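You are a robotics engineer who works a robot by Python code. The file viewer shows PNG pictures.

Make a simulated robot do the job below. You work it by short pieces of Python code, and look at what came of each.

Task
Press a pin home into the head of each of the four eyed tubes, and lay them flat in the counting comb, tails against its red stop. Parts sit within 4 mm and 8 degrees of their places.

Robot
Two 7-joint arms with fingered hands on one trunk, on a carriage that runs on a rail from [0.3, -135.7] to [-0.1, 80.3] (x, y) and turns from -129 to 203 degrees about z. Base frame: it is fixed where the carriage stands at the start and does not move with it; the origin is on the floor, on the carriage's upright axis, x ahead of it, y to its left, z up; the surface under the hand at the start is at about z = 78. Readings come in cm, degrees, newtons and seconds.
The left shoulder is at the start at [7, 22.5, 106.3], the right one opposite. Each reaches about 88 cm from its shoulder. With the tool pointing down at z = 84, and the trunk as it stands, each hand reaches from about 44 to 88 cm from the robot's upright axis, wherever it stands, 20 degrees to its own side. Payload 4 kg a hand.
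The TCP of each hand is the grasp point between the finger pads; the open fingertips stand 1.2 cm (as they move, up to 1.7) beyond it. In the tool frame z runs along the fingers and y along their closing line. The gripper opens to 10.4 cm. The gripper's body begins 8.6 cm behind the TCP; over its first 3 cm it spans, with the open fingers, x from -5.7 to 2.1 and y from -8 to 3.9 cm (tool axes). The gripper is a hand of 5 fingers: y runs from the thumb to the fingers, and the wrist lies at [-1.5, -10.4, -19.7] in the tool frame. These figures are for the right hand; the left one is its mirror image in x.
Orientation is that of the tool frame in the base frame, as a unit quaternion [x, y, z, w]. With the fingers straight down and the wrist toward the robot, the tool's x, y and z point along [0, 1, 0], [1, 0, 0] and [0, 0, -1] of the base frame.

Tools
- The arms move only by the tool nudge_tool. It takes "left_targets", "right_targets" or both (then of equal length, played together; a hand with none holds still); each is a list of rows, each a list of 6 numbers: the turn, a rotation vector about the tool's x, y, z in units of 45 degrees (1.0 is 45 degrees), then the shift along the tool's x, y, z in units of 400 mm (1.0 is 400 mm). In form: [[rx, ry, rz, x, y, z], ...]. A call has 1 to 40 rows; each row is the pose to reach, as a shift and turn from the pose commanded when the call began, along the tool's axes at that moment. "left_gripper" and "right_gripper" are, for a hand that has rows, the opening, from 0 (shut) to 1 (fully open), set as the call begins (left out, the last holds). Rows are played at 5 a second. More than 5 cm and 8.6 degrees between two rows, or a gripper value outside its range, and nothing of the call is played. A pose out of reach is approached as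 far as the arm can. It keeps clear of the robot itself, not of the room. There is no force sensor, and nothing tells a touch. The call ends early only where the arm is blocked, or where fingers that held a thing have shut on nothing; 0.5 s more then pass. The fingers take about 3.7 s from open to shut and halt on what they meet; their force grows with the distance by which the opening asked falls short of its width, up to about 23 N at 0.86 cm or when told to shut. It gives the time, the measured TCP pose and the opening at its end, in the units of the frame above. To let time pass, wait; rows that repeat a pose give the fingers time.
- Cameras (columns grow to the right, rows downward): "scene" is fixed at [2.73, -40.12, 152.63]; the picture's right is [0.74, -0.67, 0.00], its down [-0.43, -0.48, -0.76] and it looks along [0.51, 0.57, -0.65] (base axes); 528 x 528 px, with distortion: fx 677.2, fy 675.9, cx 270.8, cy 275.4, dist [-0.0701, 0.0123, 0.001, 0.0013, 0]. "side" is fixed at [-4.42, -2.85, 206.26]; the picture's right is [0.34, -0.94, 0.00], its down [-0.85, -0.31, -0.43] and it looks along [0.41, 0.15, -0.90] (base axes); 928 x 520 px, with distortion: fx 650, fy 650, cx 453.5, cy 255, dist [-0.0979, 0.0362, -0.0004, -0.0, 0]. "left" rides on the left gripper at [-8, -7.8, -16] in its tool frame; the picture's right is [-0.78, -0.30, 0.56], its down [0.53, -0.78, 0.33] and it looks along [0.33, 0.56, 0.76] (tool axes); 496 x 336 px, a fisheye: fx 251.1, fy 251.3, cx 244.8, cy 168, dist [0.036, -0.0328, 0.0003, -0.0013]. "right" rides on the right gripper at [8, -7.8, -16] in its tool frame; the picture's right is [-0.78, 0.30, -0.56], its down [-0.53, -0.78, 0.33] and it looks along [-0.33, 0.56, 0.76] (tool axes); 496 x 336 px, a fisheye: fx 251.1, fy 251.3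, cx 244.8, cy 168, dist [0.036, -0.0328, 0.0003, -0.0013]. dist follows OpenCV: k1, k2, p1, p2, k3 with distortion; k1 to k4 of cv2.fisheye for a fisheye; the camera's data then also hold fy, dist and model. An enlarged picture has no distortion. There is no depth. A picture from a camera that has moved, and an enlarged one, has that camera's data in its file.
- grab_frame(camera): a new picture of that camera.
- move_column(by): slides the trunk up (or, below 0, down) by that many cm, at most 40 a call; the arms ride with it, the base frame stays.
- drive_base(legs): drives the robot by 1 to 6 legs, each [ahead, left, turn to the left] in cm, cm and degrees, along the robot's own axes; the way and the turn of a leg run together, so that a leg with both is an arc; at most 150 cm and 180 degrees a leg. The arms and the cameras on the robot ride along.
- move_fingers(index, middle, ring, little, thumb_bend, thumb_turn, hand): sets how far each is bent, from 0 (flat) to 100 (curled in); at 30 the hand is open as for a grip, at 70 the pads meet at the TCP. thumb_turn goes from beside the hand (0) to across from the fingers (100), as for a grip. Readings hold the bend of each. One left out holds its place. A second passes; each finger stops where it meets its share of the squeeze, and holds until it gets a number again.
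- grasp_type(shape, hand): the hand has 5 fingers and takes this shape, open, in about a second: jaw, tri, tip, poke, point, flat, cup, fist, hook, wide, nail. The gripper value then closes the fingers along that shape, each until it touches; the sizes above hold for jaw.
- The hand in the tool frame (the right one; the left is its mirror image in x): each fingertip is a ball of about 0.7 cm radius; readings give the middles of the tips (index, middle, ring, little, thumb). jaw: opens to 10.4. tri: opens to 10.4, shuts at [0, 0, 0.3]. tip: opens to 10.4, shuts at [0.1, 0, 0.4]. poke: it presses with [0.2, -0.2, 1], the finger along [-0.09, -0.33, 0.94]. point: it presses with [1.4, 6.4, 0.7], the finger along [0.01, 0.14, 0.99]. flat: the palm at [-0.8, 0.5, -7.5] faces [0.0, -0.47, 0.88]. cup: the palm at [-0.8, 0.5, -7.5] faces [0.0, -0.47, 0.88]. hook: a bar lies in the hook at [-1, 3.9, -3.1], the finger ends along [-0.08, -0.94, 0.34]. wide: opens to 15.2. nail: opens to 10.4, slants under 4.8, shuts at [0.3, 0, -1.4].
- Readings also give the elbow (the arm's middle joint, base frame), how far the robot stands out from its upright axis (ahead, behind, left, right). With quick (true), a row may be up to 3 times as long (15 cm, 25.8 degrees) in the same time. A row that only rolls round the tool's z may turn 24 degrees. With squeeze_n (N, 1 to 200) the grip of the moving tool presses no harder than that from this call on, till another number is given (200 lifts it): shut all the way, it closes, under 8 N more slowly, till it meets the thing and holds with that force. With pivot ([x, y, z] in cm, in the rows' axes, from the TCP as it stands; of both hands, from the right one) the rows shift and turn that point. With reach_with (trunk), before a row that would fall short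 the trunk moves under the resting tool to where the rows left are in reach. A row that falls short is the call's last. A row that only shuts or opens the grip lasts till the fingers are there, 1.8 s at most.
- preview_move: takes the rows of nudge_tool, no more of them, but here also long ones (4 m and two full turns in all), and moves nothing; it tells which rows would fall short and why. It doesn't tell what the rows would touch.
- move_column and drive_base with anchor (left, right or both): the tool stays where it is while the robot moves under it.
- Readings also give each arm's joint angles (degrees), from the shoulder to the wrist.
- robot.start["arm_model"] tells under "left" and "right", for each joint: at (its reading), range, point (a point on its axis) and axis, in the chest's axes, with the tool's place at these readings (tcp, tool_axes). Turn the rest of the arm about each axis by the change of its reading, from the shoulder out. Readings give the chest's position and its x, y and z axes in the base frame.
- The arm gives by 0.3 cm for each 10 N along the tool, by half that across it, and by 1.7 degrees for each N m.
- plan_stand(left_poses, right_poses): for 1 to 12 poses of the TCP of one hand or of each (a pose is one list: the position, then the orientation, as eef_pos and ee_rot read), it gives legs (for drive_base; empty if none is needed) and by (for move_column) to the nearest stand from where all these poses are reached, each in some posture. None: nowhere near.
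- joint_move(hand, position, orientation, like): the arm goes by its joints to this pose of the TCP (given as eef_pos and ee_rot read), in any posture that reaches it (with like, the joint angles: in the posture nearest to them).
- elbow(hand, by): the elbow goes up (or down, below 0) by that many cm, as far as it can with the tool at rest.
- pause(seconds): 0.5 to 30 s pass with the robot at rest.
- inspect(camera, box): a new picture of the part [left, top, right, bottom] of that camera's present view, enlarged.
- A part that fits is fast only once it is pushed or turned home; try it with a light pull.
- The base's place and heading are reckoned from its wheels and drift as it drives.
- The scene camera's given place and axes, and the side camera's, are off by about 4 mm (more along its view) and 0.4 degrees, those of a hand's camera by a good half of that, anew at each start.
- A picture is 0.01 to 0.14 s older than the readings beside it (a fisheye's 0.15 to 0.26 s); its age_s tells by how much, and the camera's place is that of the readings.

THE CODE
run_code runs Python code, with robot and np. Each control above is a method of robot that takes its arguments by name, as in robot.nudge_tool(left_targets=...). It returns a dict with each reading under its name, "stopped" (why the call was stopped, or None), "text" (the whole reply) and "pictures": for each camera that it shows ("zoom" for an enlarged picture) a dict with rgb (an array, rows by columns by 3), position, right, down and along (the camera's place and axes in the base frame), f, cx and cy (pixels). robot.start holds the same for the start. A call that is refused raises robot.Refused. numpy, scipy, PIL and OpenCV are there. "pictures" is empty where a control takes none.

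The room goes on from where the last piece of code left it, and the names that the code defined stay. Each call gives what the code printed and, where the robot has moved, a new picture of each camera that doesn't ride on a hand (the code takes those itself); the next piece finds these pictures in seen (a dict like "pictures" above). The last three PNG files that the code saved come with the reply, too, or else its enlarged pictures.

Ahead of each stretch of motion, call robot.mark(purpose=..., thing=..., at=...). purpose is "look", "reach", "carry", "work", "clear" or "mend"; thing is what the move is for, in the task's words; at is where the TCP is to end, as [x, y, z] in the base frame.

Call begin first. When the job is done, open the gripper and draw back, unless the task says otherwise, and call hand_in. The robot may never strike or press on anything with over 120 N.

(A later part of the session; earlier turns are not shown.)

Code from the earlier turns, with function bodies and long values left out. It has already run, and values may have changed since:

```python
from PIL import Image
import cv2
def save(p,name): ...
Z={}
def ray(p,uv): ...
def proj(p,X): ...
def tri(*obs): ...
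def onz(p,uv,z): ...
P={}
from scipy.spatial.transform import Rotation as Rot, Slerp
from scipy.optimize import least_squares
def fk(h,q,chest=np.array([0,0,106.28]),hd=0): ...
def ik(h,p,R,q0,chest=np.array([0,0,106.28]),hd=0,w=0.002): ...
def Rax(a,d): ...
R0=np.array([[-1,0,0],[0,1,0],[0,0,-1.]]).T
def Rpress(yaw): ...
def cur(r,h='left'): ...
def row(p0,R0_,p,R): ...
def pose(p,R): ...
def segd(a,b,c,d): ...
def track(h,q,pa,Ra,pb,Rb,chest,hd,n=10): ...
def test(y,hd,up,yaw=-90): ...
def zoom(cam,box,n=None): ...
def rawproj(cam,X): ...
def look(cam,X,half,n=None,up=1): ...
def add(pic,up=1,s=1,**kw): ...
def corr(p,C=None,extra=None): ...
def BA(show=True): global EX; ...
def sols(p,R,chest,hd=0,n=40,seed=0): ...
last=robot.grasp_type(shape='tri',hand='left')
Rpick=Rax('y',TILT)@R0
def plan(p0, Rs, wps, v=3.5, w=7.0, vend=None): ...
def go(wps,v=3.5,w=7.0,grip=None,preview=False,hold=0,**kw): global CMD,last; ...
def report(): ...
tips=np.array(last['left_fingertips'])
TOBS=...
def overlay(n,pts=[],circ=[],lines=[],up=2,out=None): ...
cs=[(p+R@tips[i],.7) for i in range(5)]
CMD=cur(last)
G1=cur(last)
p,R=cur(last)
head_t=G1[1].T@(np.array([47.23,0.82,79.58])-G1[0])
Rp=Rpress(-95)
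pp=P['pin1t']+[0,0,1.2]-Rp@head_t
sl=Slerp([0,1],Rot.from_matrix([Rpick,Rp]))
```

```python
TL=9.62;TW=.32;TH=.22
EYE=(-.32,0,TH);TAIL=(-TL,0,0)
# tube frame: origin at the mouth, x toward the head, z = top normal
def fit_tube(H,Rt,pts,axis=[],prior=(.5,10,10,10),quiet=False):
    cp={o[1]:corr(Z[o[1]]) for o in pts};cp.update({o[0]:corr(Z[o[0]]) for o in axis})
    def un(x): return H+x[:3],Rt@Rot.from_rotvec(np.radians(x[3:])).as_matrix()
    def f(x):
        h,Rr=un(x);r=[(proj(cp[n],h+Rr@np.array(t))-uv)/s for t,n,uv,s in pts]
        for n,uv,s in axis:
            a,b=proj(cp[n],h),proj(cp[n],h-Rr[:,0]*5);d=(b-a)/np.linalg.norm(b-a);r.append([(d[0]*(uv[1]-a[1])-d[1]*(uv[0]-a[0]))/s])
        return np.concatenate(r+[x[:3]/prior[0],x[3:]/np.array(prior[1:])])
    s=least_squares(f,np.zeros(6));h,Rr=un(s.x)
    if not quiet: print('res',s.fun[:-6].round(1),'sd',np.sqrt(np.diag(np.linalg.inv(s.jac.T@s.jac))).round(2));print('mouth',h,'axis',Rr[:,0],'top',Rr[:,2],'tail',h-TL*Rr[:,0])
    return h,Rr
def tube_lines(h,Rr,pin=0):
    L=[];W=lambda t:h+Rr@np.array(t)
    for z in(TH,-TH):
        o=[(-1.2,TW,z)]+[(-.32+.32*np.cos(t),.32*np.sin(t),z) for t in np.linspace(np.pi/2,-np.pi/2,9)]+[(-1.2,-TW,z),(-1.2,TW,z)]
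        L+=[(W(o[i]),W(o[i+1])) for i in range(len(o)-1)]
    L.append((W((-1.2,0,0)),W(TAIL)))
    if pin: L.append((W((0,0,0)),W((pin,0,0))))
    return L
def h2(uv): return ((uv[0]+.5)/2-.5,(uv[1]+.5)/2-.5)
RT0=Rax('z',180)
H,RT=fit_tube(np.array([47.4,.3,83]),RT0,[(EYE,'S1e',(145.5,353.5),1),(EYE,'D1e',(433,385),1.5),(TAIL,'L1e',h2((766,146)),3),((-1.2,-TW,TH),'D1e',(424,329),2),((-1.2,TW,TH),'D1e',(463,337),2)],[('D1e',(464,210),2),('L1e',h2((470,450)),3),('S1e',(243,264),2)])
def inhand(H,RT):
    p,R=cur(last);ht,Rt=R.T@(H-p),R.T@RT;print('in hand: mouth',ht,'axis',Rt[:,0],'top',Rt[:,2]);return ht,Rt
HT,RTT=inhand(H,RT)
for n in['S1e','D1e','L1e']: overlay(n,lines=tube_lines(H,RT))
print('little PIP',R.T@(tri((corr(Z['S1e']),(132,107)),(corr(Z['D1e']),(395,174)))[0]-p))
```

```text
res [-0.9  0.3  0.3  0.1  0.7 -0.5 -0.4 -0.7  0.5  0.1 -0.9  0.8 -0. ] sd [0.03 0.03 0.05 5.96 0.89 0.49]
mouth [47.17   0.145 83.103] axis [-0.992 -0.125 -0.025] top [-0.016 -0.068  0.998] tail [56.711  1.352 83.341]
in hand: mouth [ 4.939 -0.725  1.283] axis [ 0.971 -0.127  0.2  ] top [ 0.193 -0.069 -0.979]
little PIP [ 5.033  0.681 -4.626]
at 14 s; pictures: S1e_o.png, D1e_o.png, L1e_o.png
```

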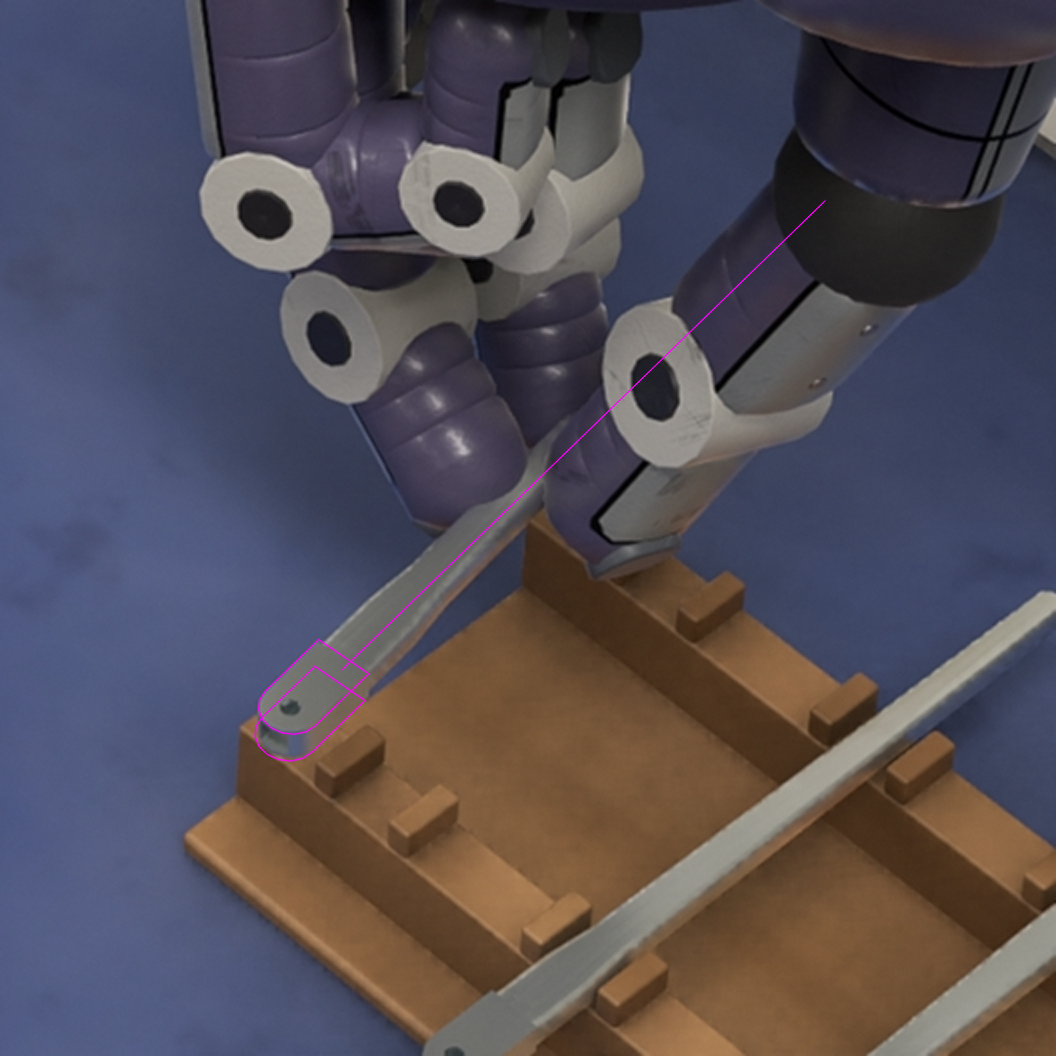

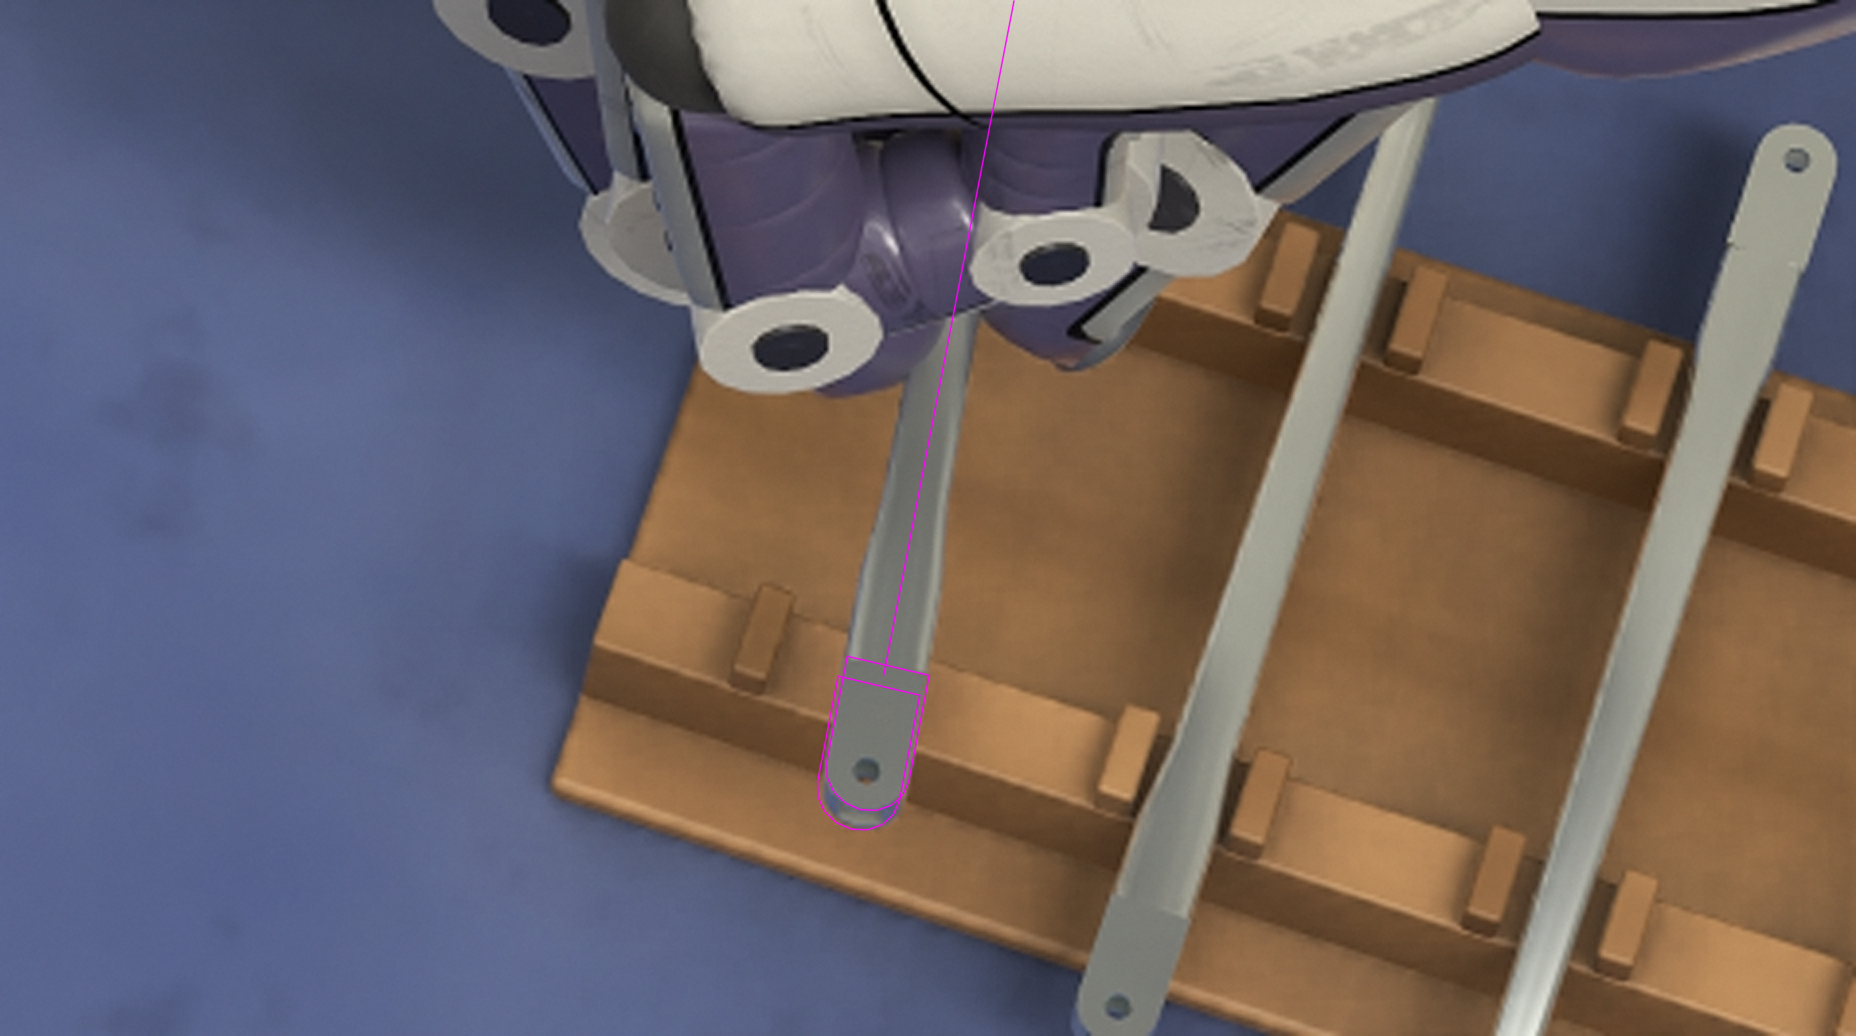

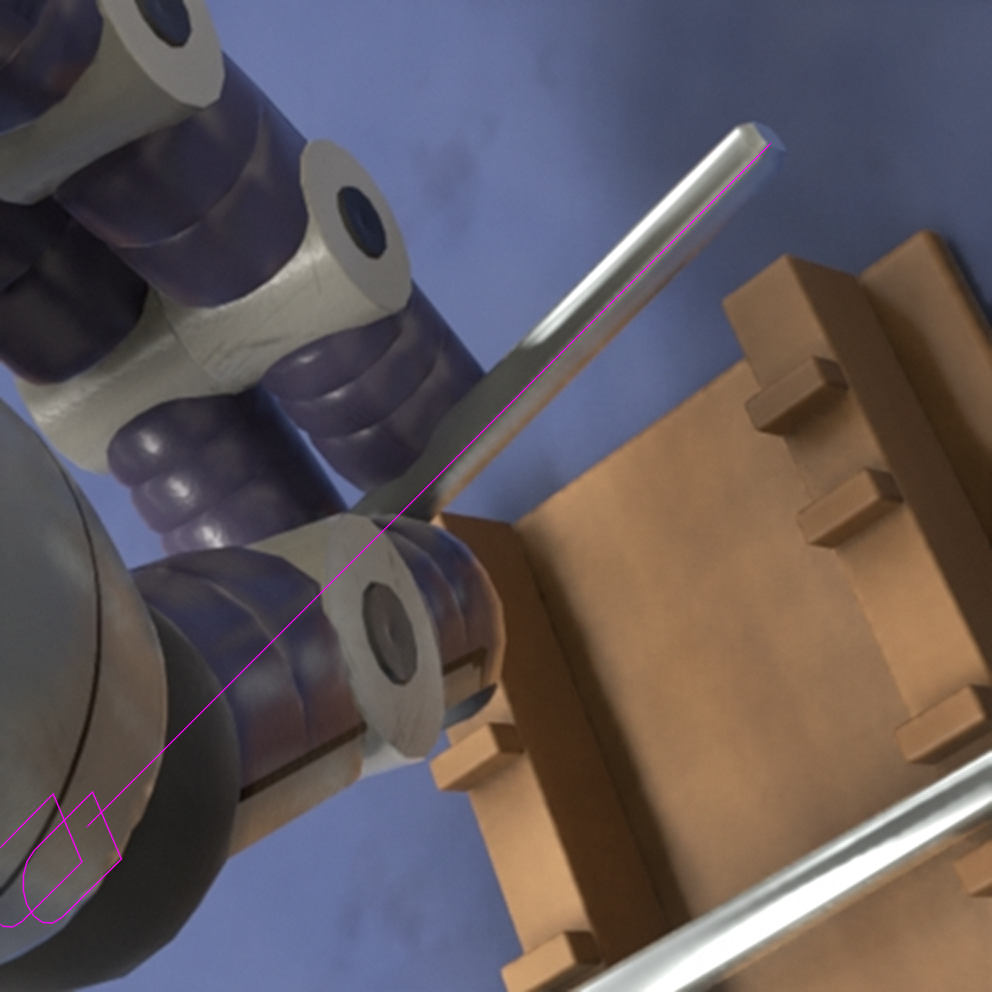

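```python
def RTpress(psi): return Rax('z',psi)@Rax('y',-90)@RT0
def toolfor(h,Rt):
    R=Rt@RTT.T;return np.array(h)-R@HT,R
def chestnow(): return np.array(last['chest position'])
def jpath(qa,qb,n=8):
    for t in np.linspace(0,1,n+1):
        p,R,pts=fk('left',qa+(qb-qa)*t,chestnow());print('  tcp',p.round(1),'mouth',(p+R@HT).round(1),'cam',(p+R@[-8,-7.8,-16]).round(1),'wrist',pts[5].round(1),'elb',pts[3].round(0))
qn=np.array(last['left_joint angles'])
pp,Rp=toolfor(P['pin1t']+[0,0,1.5],RTpress(-100));print(pp)
for like in([60,75,-120,113,58,40,76],[40,78,-100,113,51,36,80],[30,50,-70,113,-30,-20,150]):
    q,e=ik('left',pp,Rp,np.array(like,float),chestnow());print(q,e)
    jpath(qn,q)
```

```text
[37.185  6.052 87.223]
[  69.308   73.027 -125.192  107.645   37.844   45.251   90.934] 0.0005886751648062064
  tcp [52.2  1.  83.5] mouth [47.1  0.3 83.1] cam [62.9 -6.8 97.8] wrist [ 54.2  -9.5 103.2] elb [ 40.  17. 115.]
  tcp [54.3  1.6 78.6] mouth [49.2  1.5 78. ] cam [63.1 -3.6 95.2] wrist [ 53.9  -3.8 100.3] elb [ 39.  21. 114.]
  tcp [55.6  2.  75.4] mouth [50.6  2.4 74.2] cam [62.1 -0.6 93.6] wrist [52.7  1.7 97.5] elb [ 37.  25. 113.]
  tcp [55.8  2.1 73.8] mouth [51.1  3.1 72. ] cam [59.9  2.4 92.9] wrist [50.7  7.1 95. ] elb [ 35.  29. 112.]
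  tcp [54.6  2.3 73.9] mouth [50.4  3.7 71.1] cam [56.3  5.7 93. ] wrist [47.9 12.1 92.8] elb [ 32.  33. 112.]
  tcp [52.   2.6 75.4] mouth [48.7  4.1 71.8] cam [51.4  9.2 93.7] wrist [44.6 16.8 91. ] elb [ 29.  36. 112.]
  tcp [48.1  3.2 78.3] mouth [45.8  4.4 73.9] cam [45.5 13.2 94.8] wrist [40.6 20.9 89.6] elb [ 25.  39. 112.]
  tcp [43.1  4.3 82.3] mouth [41.8  4.9 77.3] cam [38.8 17.5 96.1] wrist [36.2 24.6 88.8] elb [ 21.  41. 112.]
  tcp [37.2  6.1 87.2] mouth [37.1  5.8 82.1] cam [31.7 21.9 97.2] wrist [31.6 27.7 88.4] elb [ 17.  43. 113.]
[  51.255   75.278 -103.543  107.644   29.01    42.109   97.821] 0.0007019599373707422
  tcp [52.2  1.  83.5] mouth [47.1  0.3 83.1] cam [62.9 -6.8 97.8] wrist [ 54.2  -9.5 103.2] elb [ 40.  17. 115.]
  tcp [53.9  0.7 78. ] mouth [48.8  0.4 77.4] cam [62.8 -3.9 94.7] wrist [53.6 -4.1 99.9] elb [ 39.  21. 113.]
  tcp [55.   0.3 74.6] mouth [50.   0.5 73.5] cam [61.7 -1.1 92.9] wrist [52.2  1.2 96.8] elb [ 37.  25. 111.]
  tcp [55.4  0.1 73.1] mouth [50.6  0.7 71.2] cam [59.5  2.  92.1] wrist [50.   6.3 94. ] elb [ 34.  29. 109.]
  tcp [54.6  0.3 73.5] mouth [50.3  1.1 70.7] cam [56.   5.5 92.3] wrist [47.2 11.2 91.6] elb [ 31.  33. 108.]
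  tcp [52.4  1.  75.5] mouth [49.   1.9 71.7] cam [51.2  9.2 93.2] wrist [43.8 15.9 89.8] elb [ 27.  36. 108.]
  tcp [48.8  2.2 78.6] mouth [46.3  3.  74.1] cam [45.4 13.2 94.4] wrist [40.  20.2 88.6] elb [ 23.  39. 108.]
  tcp [43.6  3.9 82.6] mouth [42.3  4.3 77.7] cam [38.7 17.5 95.8] wrist [35.8 24.1 88.2] elb [ 19.  41. 109.]
  tcp [37.2  6.1 87.2] mouth [37.1  5.8 82.1] cam [31.7 21.9 97.2] wrist [31.6 27.7 88.4] elb [ 15.  43. 111.]
[  2.448  71.069 -45.206 107.644   1.301  38.1   120.507] 0.0014844400682004141
  tcp [52.2  1.  83.5] mouth [47.1  0.3 83.1] cam [62.9 -6.8 97.8] wrist [ 54.2  -9.5 103.2] elb [ 40.  17. 115.]
  tcp [52.9 -2.7 76.7] mouth [47.8 -3.3 76.2] cam [61.9 -5.6 93.8] wrist [52.7 -5.7 98.9] elb [ 38.  21. 110.]
  tcp [54.  -5.4 73.3] mouth [49.  -5.9 72.1] cam [60.5 -3.1 91.5] wrist [50.8 -1.3 95. ] elb [ 35.  25. 105.]
  tcp [55.3 -5.8 72.6] mouth [50.6 -6.6 70.7] cam [58.4  0.9 90.7] wrist [48.3  3.6 91.6] elb [ 31.  28. 102.]
  tcp [55.9 -4.1 74.1] mouth [51.7 -5.  71.2] cam [55.2  5.7 90.9] wrist [45.3  8.8 88.9] elb [ 26.  32. 100.]
  tcp [54.7 -1.  77. ] mouth [51.4 -2.  73.2] cam [50.5 10.7 92. ] wrist [41.8 14.2 87.2] elb [21. 35. 99.]
  tcp [51.2  2.2 80.6] mouth [48.9  1.3 76.1] cam [44.7 15.2 93.6] wrist [38.1 19.3 86.5] elb [ 16.  38. 100.]
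  tcp [45.3  4.5 84.2] mouth [44.1  4.  79.2] cam [38.2 18.8 95.4] wrist [34.6 23.9 86.9] elb [ 12.  40. 102.]
  tcp [37.2  6.1 87.2] mouth [37.1  5.8 82.1] cam [31.7 21.9 97.2] wrist [31.6 27.7 88.4] elb [  9.  42. 106.]
at 14 s; pictures: none, as the robot has not moved
```

```python
def jdesign(qa,qb,pa,pb,arc=3.0,n=8):
    out=[];ch=chestnow()
    for t in np.linspace(0,1,n+1)[1:-1]:
        qn_=qa+(qb-qa)*t;pt=pa+(pb-pa)*t+np.array([0,0,arc*4*t*(1-t)])
        s=least_squares(lambda q:np.r_[fk('left',q,ch)[0]-pt,0.01*(q-qn_)*[1,1,1,1,2,2,1]],qn_)
        out.append((pt,fk('left',s.x,ch)[1]))
    return out
qb=ik('left',pp,Rp,np.array([60,75,-120,113,58,40,76.]),chestnow())[0]
W=jdesign(qn,qb,CMD[0],pp)+[(pp,Rp)]
for p_,R_ in W: print(p_.round(1),'mouth',(p_+R_@HT).round(1),'cam',(p_+R_@[-8,-7.8,-16]).round(1),'wr',(p_+R_@[1.5,-10.4,-19.7]).round(1),np.degrees(Rot.from_matrix(R_@Rpick.T).as_rotvec()).round(0))
go(W,preview=True,w=6)
```

```text
[50.3  1.5 85.2] mouth [45.2  2.2 84.7] cam [ 58.6  -4.7 101.7] wr [ 49.6  -3.3 107. ] [-16.  -1. -16.]
[48.4  2.2 86.6] mouth [43.6  3.5 85.3] cam [ 54.3  -0.  105.1] wr [ 45.4   4.5 108.6] [-33.  -8. -28.]
[46.6  2.8 87.6] mouth [42.1  4.  85.4] cam [ 49.9   5.9 106.6] wr [ 41.3  11.9 107.3] [-48. -18. -35.]
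[44.7  3.5 88.3] mouth [40.8  4.3 85.1] cam [ 45.3  11.1 106.2] wr [ 37.3  17.5 104. ] [-60. -30. -40.]
[42.8  4.1 88.6] mouth [39.6  4.5 84.6] cam [ 41.   14.9 104.8] wr [ 34.   21.2 100. ] [-68. -41. -48.]
[40.9  4.8 88.5] mouth [38.6  4.9 83.9] cam [ 37.3  17.7 102.7] wr [32.  23.8 95.9] [-72. -51. -57.]
[39.1  5.4 88.1] mouth [37.7  5.4 83.1] cam [ 34.2  19.9 100.2] wr [31.2 25.9 92. ] [-75. -59. -70.]
[37.2  6.1 87.2] mouth [37.1  5.8 82.1] cam [31.7 21.9 97.2] wr [31.6 27.6 88.4] [-75. -67. -85.]
26 every row is in reach
left fingertips at the last pose, as now bent (base frame): [[37.7, 5.5, 87.9], [37.8, 5.7, 86.3], [38.6, 12.9, 86.2], [38.9, 13.7, 85.1], [36.4, 6.1, 87.2]]
at 14 s; pictures: scene, side
```

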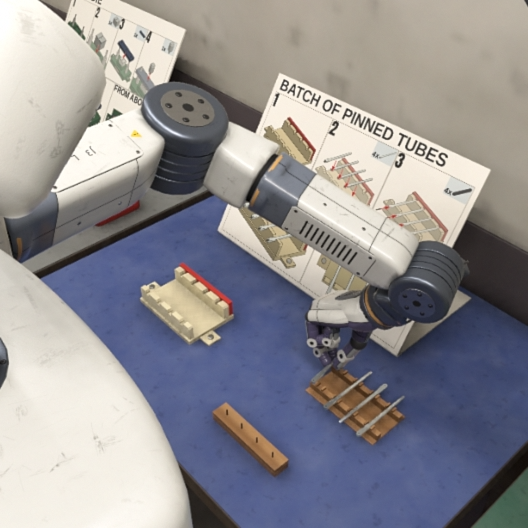

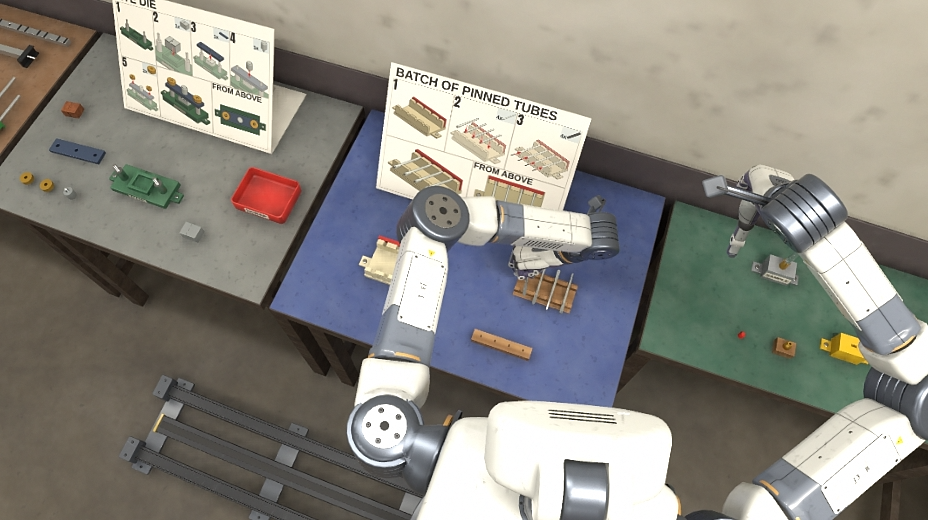

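```python
robot.mark(purpose='carry',thing='first eyed tube',at=list(pp-[0,0,.7]))
go(W+[(pp-[0,0,.7],Rp)],w=6)
def pinviews(k,tag,half=3.6,dz=2.0):
    X=P['pin%dt'%k]+[0,0,dz]
    look('scene',X,half,'S'+tag,2);look('side',X,half*.55,'D'+tag)
    p,R=cur(last);look('left',p+R@np.array([-1,0,0.3]),3.5,'L'+tag,2)
pinviews(1,'1f',half=6,dz=4.8)
```

```text
t 19.5 stopped None pos [37.14  6.18 86.65] err [-0.045  0.128  0.127] [ 0.06  0.16 -0.07] w 0.0
  q [67.7, 72.5, -124.4, 106.5, 37.6, 46.0, 90.8] elb [17.25, 42.35, 112.39] chest z 118.11 tips [[-0.92, 0.54, 0.46], [0.95, 0.33, 0.4], [-0.11, -0.62, 0.16]]
at 20 s; pictures: scene, side, S1f.png, D1f.png, L1f.png
```

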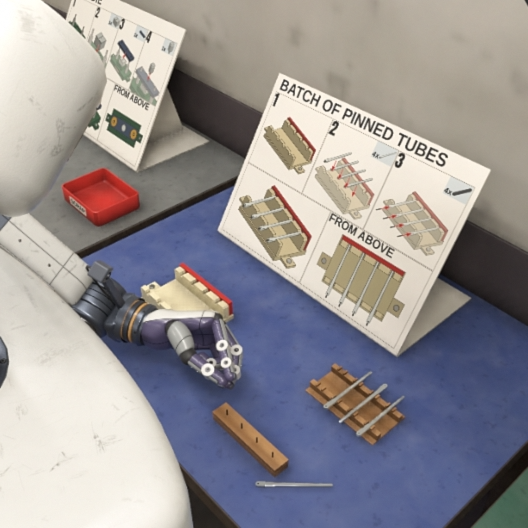

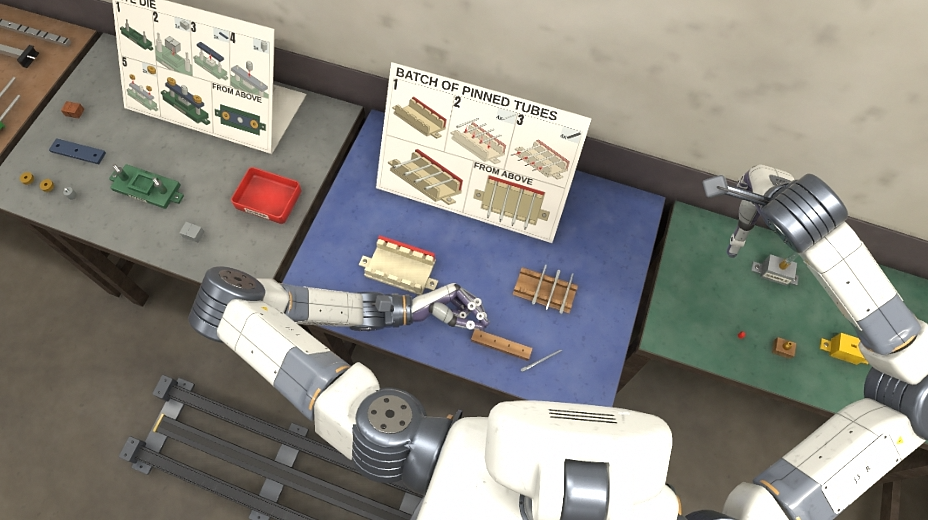

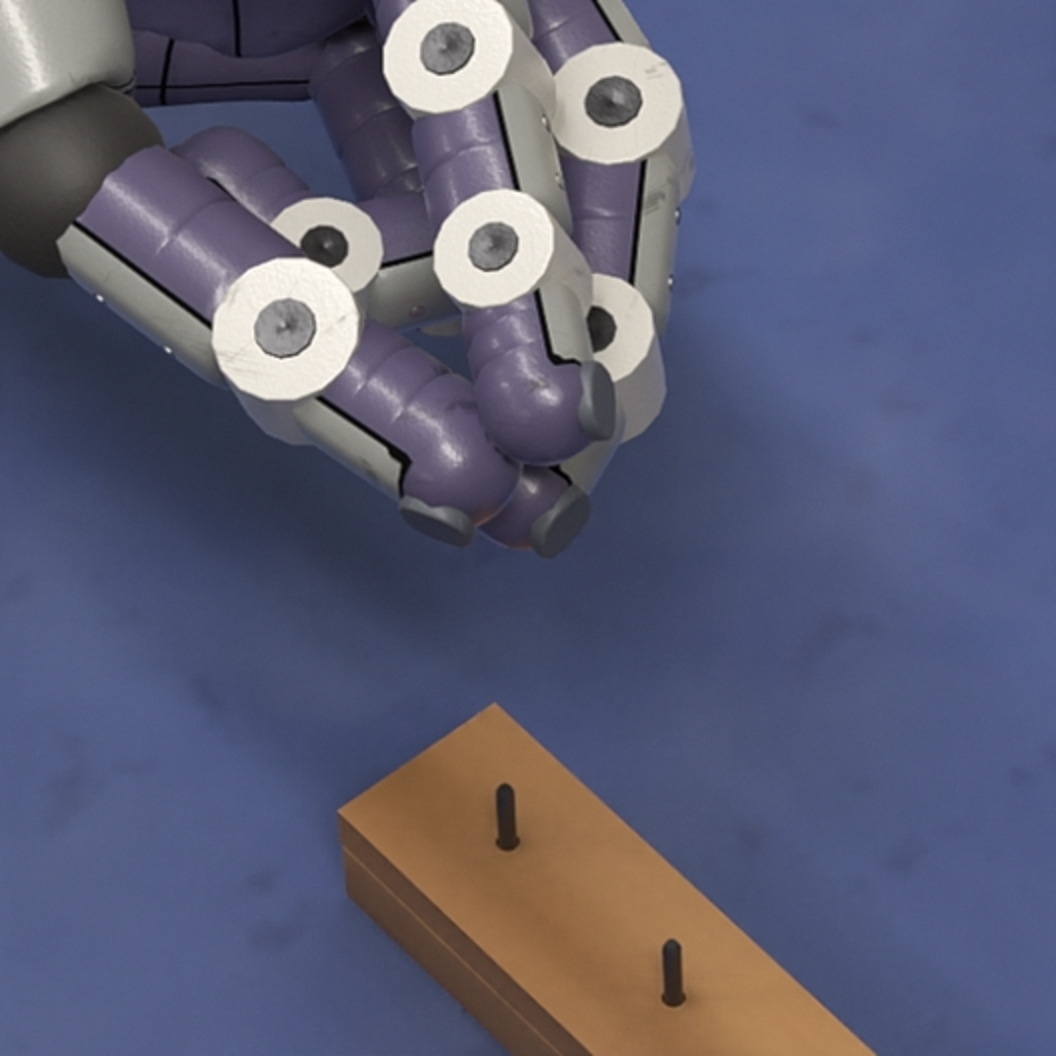

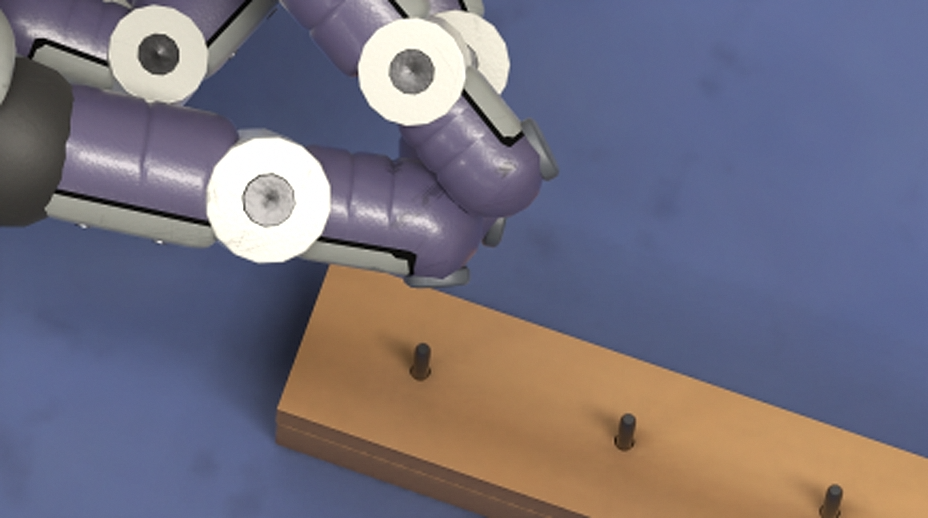

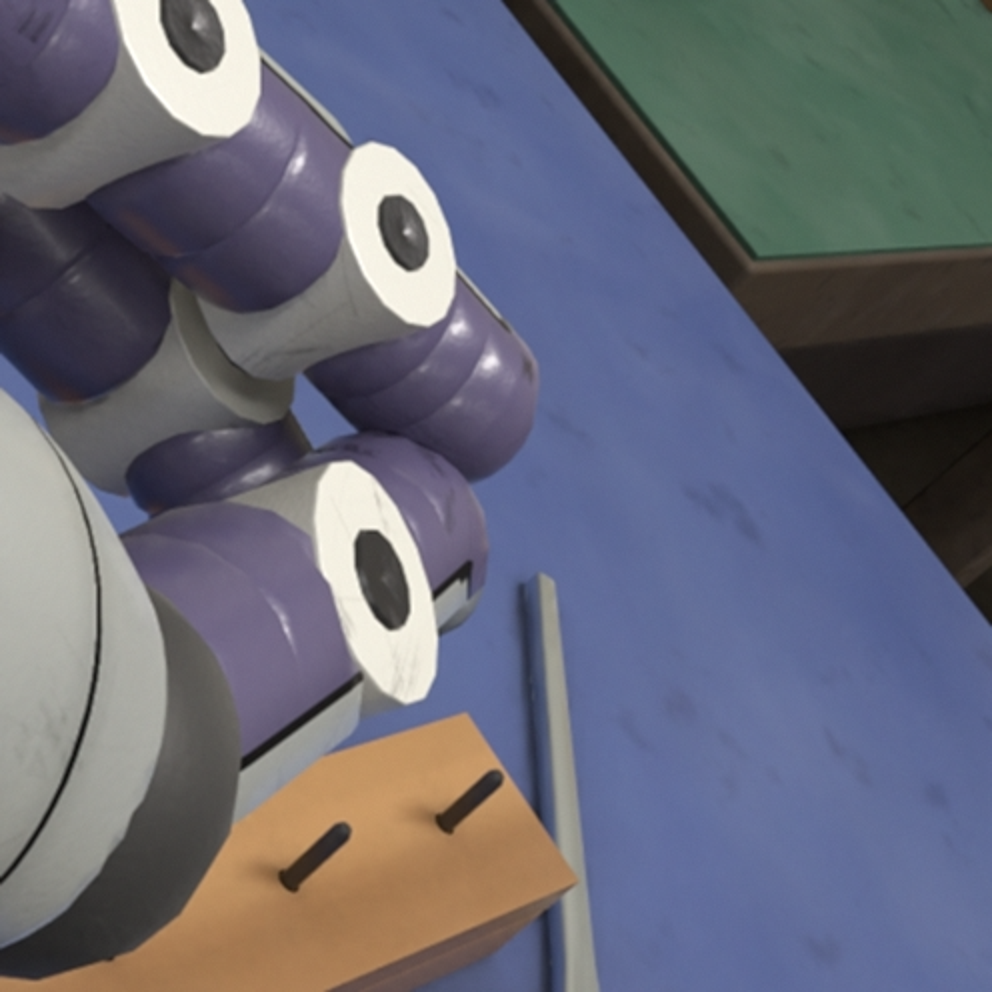

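```python
look('scene',[36,-7,78.2],6.2,'Sx',2);look('side',[36,-7,78.2],4.2,'Dx')
add('L1f',2,2,pin4t=(495,777),pin3t=(343,830),blkD=(467,713),blkC=(577,881))
add('S1f',2,1,pin1t=(505,787),pin2t=(672,944),blkA=(494,702),blkB=(338,810))
add('D1f',1,1.5,pin1t=(423,347.5),pin2t=(628,418),pin3t=(835,489))
tips=np.array(last['left_fingertips'])
TOBS+=[(tips[0],'S1f',h2((534,405)),3),(tips[4],'S1f',h2((455,468)),3),(tips[0],'D1f',(493,170),4),(tips[4],'D1f',(430,228),4)]
BA(False);print(P['pin1t'],P['pin4t'],P['eye2'],P['redD'])
```

```text
rms 0.48885762858897736 [(array([0.81, 1.51, 0.44]), 'L1b', array([2.2, 0.9])), (array([-0.11, -0.62,  0.16]), 'S1f', array([-2.9, -1.4])), (array([-0.11, -0.62,  0.16]), 'D1f', array([-3.7,  1.1]))]
scene [-0.286 -0.2    0.341 -0.177  0.393  0.021] [0.162 0.17  0.1   0.105 0.099 0.096]
side [-0.159  0.003 -0.136 -0.135  0.166  0.085] [0.222 0.238 0.127 0.103 0.096 0.095]
left [ 0.264 -0.119 -0.601 -0.036 -0.029  0.366] [0.049 0.052 0.064 0.104 0.093 0.092]
right [-0.178 -0.027 -0.077 -0.06  -0.067  0.135] [0.105 0.119 0.114 0.134 0.13  0.132]
ep0 [-0.002  0.094  0.007  0.    -0.    -0.066] [0.079 0.112 0.046 0.01  0.01  0.108]
[37.008  5.965 80.598] [36.981 -3.023 80.595] [47.68  -2.061 79.797] [49.875 21.027 81.469]
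at 20 s; pictures: Sx.png, Dx.png
```

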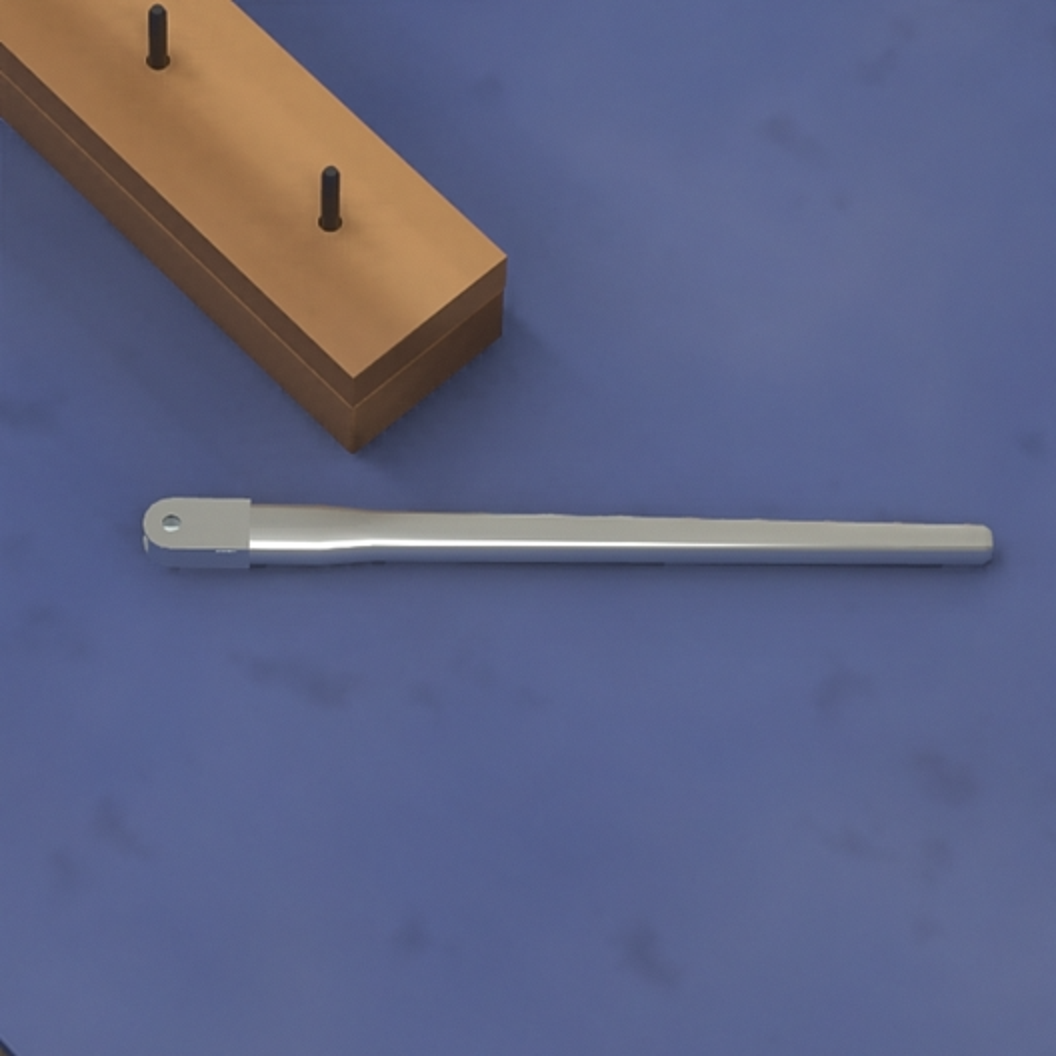

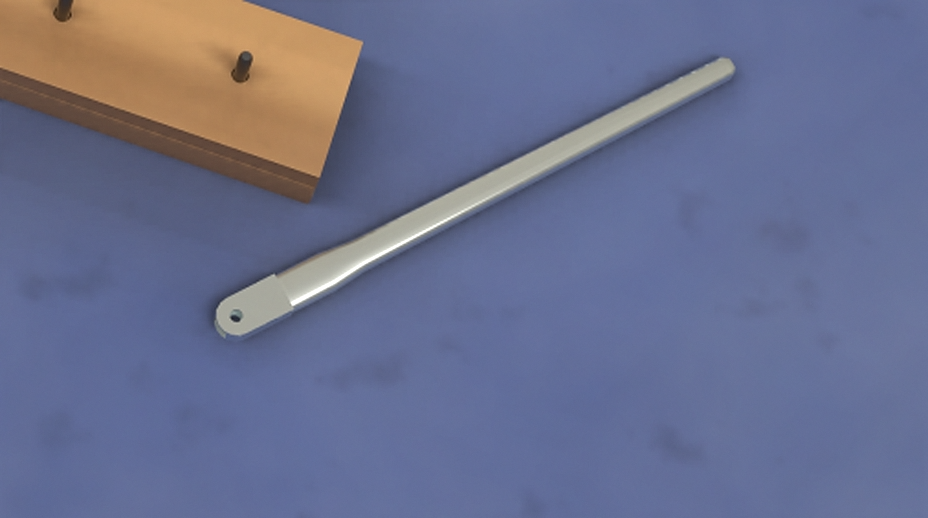

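```python
TOBS=[o for o in TOBS if not(o[1] in('S1f','D1f') and o[0][1]<0)];BA(False)
H,RT=fit_tube(np.array([32.7,-4,78.22]),Rax('z',138),[(EYE,'Sx',h2((172,522)),1),(EYE,'Dx',(236,315.5),1),(TAIL,'Sx',h2((992,545)),2),(TAIL,'Dx',(734,64),2)],prior=(1,1,.5,10))
def Rdown(u,a):
    yaw=np.degrees(np.arctan2(u[1],u[0]));return Rax('z',yaw-180)@Rax('y',a)@R0
Rg=Rdown(RT[:,0],8);g=H-RT[:,0]*6.2;print(g,Rg)
qn=np.array(last['left_joint angles'])
qb,e=ik('left',g+[0,0,3],Rg,np.array([80,10,-110,100,80,-100,110.]),chestnow());print(qb,e,fk('left',qb,chestnow())[2][3])
W=jdesign(qn,qb,CMD[0],g+[0,0,5],arc=3)+[(g+[0,0,5],Rg),(g+[0,0,2],Rg)]
def showpath(W):
    for p_,R_ in W: print(np.round(p_,1),'palm',(p_+R_@[5.8,0,-8]).round(1),'cam',(p_+R_@[-8,-7.8,-16]).round(1),'wr',(p_+R_@[1.5,-10.4,-19.7]).round(1))
showpath(W);go(W,preview=True)
```

```text
rms 0.38629689848358 [(array([0.81, 1.51, 0.44]), 'L1b', array([2. , 0.9]))]
scene [-0.209 -0.129  0.359 -0.142  0.364 -0.029] [0.159 0.17  0.101 0.104 0.098 0.1  ]
side [-0.051 -0.022 -0.122 -0.144  0.136  0.045] [0.22  0.241 0.127 0.104 0.094 0.098]
left [ 0.287 -0.118 -0.62  -0.026 -0.054  0.322] [0.049 0.052 0.064 0.105 0.094 0.093]
right [-0.165 -0.026 -0.057 -0.036 -0.062  0.116] [0.104 0.118 0.114 0.133 0.13  0.131]
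ep0 [ 0.003  0.072  0.006  0.    -0.    -0.048] [0.079 0.112 0.046 0.01  0.01  0.107]
res [-0.3  0.1  0.3 -0.2  0.5 -0.1 -0.5  0.3] sd [0.02 0.02 0.05 1.   0.38 0.22]
mouth [33.315 -3.978 78.196] axis [-0.728  0.685 -0.003] top [-0.002  0.002  1.   ] tail [ 40.32  -10.572  78.224]
[37.83  -8.228 78.214] [[-0.721  0.685 -0.101]
 [ 0.679  0.728  0.095]
 [ 0.139  0.    -0.99 ]]
[  78.814    6.834 -111.734  111.544   61.983 -110.12   153.524] 0.0006337925943049266 [ 40.118  12.608 110.784]
[37.3  4.3 87.4] palm [38.2 13.3 83.6] cam [33.1 18.9 99.6] wr [30.4 25.1 91.5]
[37.3  2.5 87.9] palm [36.9 11.9 85. ] cam [ 34.8  15.5 102.3] wr [30.1 22.2 95.6]
[37.4  0.7 88.1] palm [36.2 10.4 86.8] cam [ 36.8  11.3 104.5] wr [30.9 18.6 99.8]
[37.5 -1.1 87.9] palm [36.1  8.7 88.8] cam [ 38.8   5.8 106.1] wr [ 32.4  13.8 103.7]
[37.6 -2.9 87.3] palm [36.5  6.3 90.9] cam [ 39.9  -1.2 106.6] wr [ 33.6   7.2 106.8]
[37.7 -4.7 86.3] palm [36.6  3.1 92.3] cam [ 39.9  -8.6 105.3] wr [ 33.6  -0.6 107.9]
[37.7 -6.4 84.9] palm [35.8 -0.7 92.7] cam [ 39.3 -15.2 102.3] wr [ 32.4  -8.5 106.5]
[37.8 -8.2 83.2] palm [34.5 -5.1 91.9] cam [ 39.9 -20.9  97.9] wr [ 31.6 -16.7 102.9]
[37.8 -8.2 80.2] palm [34.5 -5.1 88.9] cam [ 39.9 -20.9  94.9] wr [ 31.6 -16.7  99.9]
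21 every row is in reach
left fingertips at the last pose, as now bent (base frame): [[38.7, -8.3, 79.7], [37.2, -7.2, 80.1], [36.1, -7.4, 86.2], [35.2, -6.9, 87.0], [37.4, -8.6, 80.1]]
at 20 s; pictures: scene, side
```

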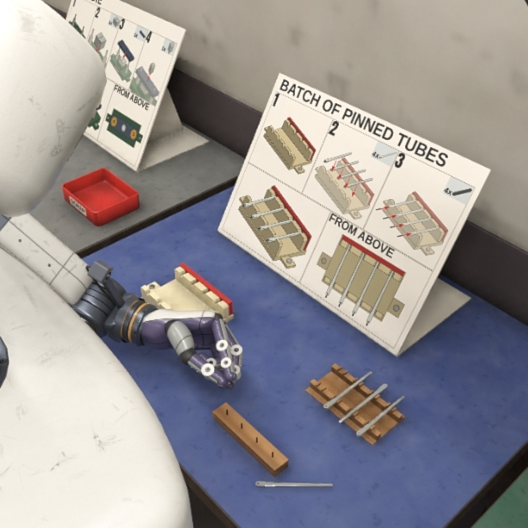

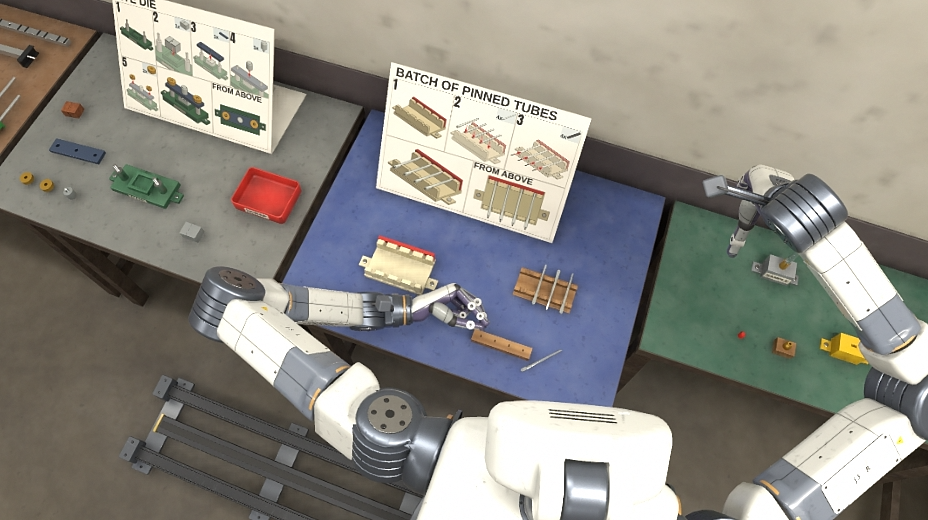

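```python
robot.mark(purpose='mend',thing='fallen eyed tube',at=[37.8,-8.2,78.0])
last=robot.grasp_type(shape='nail',hand='left');report()
go([CMD],grip=0.145,hold=2)
print(last['left_fingertips'],last['left_bend'])
p,R=cur(last);X=p+R@np.array([0,0,-2.])
look('scene',X,4.5,'Sn',2);look('side',X,3.5,'Dn');look('left',p+R@np.array([-.3,0,-1.4]),3.5,'Ln',2)
```

```text
t 20.4 stopped None pos [37.19  6.17 86.65] err [0.005 0.118 0.127] [ 0.23  0.2  -0.1 ] w 9.31
  q [67.7, 72.5, -124.4, 106.5, 37.6, 45.9, 90.9] elb [17.25, 42.35, 112.39] chest z 118.11 tips [[-0.05, 5.63, 0.29], [0.93, -0.4, -4.6], [0.01, -5.74, 0.22]]
t 22.8 stopped None pos [37.19  6.18 86.65] err [0.005 0.128 0.127] [ 0.23  0.2  -0.1 ] w 1.45
  q [67.7, 72.5, -124.4, 106.5, 37.6, 45.9, 90.9] elb [17.25, 42.35, 112.39] chest z 118.11 tips [[-0.25, 1.45, -1.3], [0.87, -0.36, -4.82], [-0.25, -1.54, -1.53]]
[[-0.25, 1.45, -1.3], [0.87, -0.36, -4.82], [2.47, -0.66, -5.52], [3.7, -0.83, -6.17], [-0.25, -1.54, -1.53]] [73.0, 93.0, 95.0, 96.0, 50.0, 100.0]
at 23 s; pictures: scene, side, Sn.png, Dn.png, Ln.png
```

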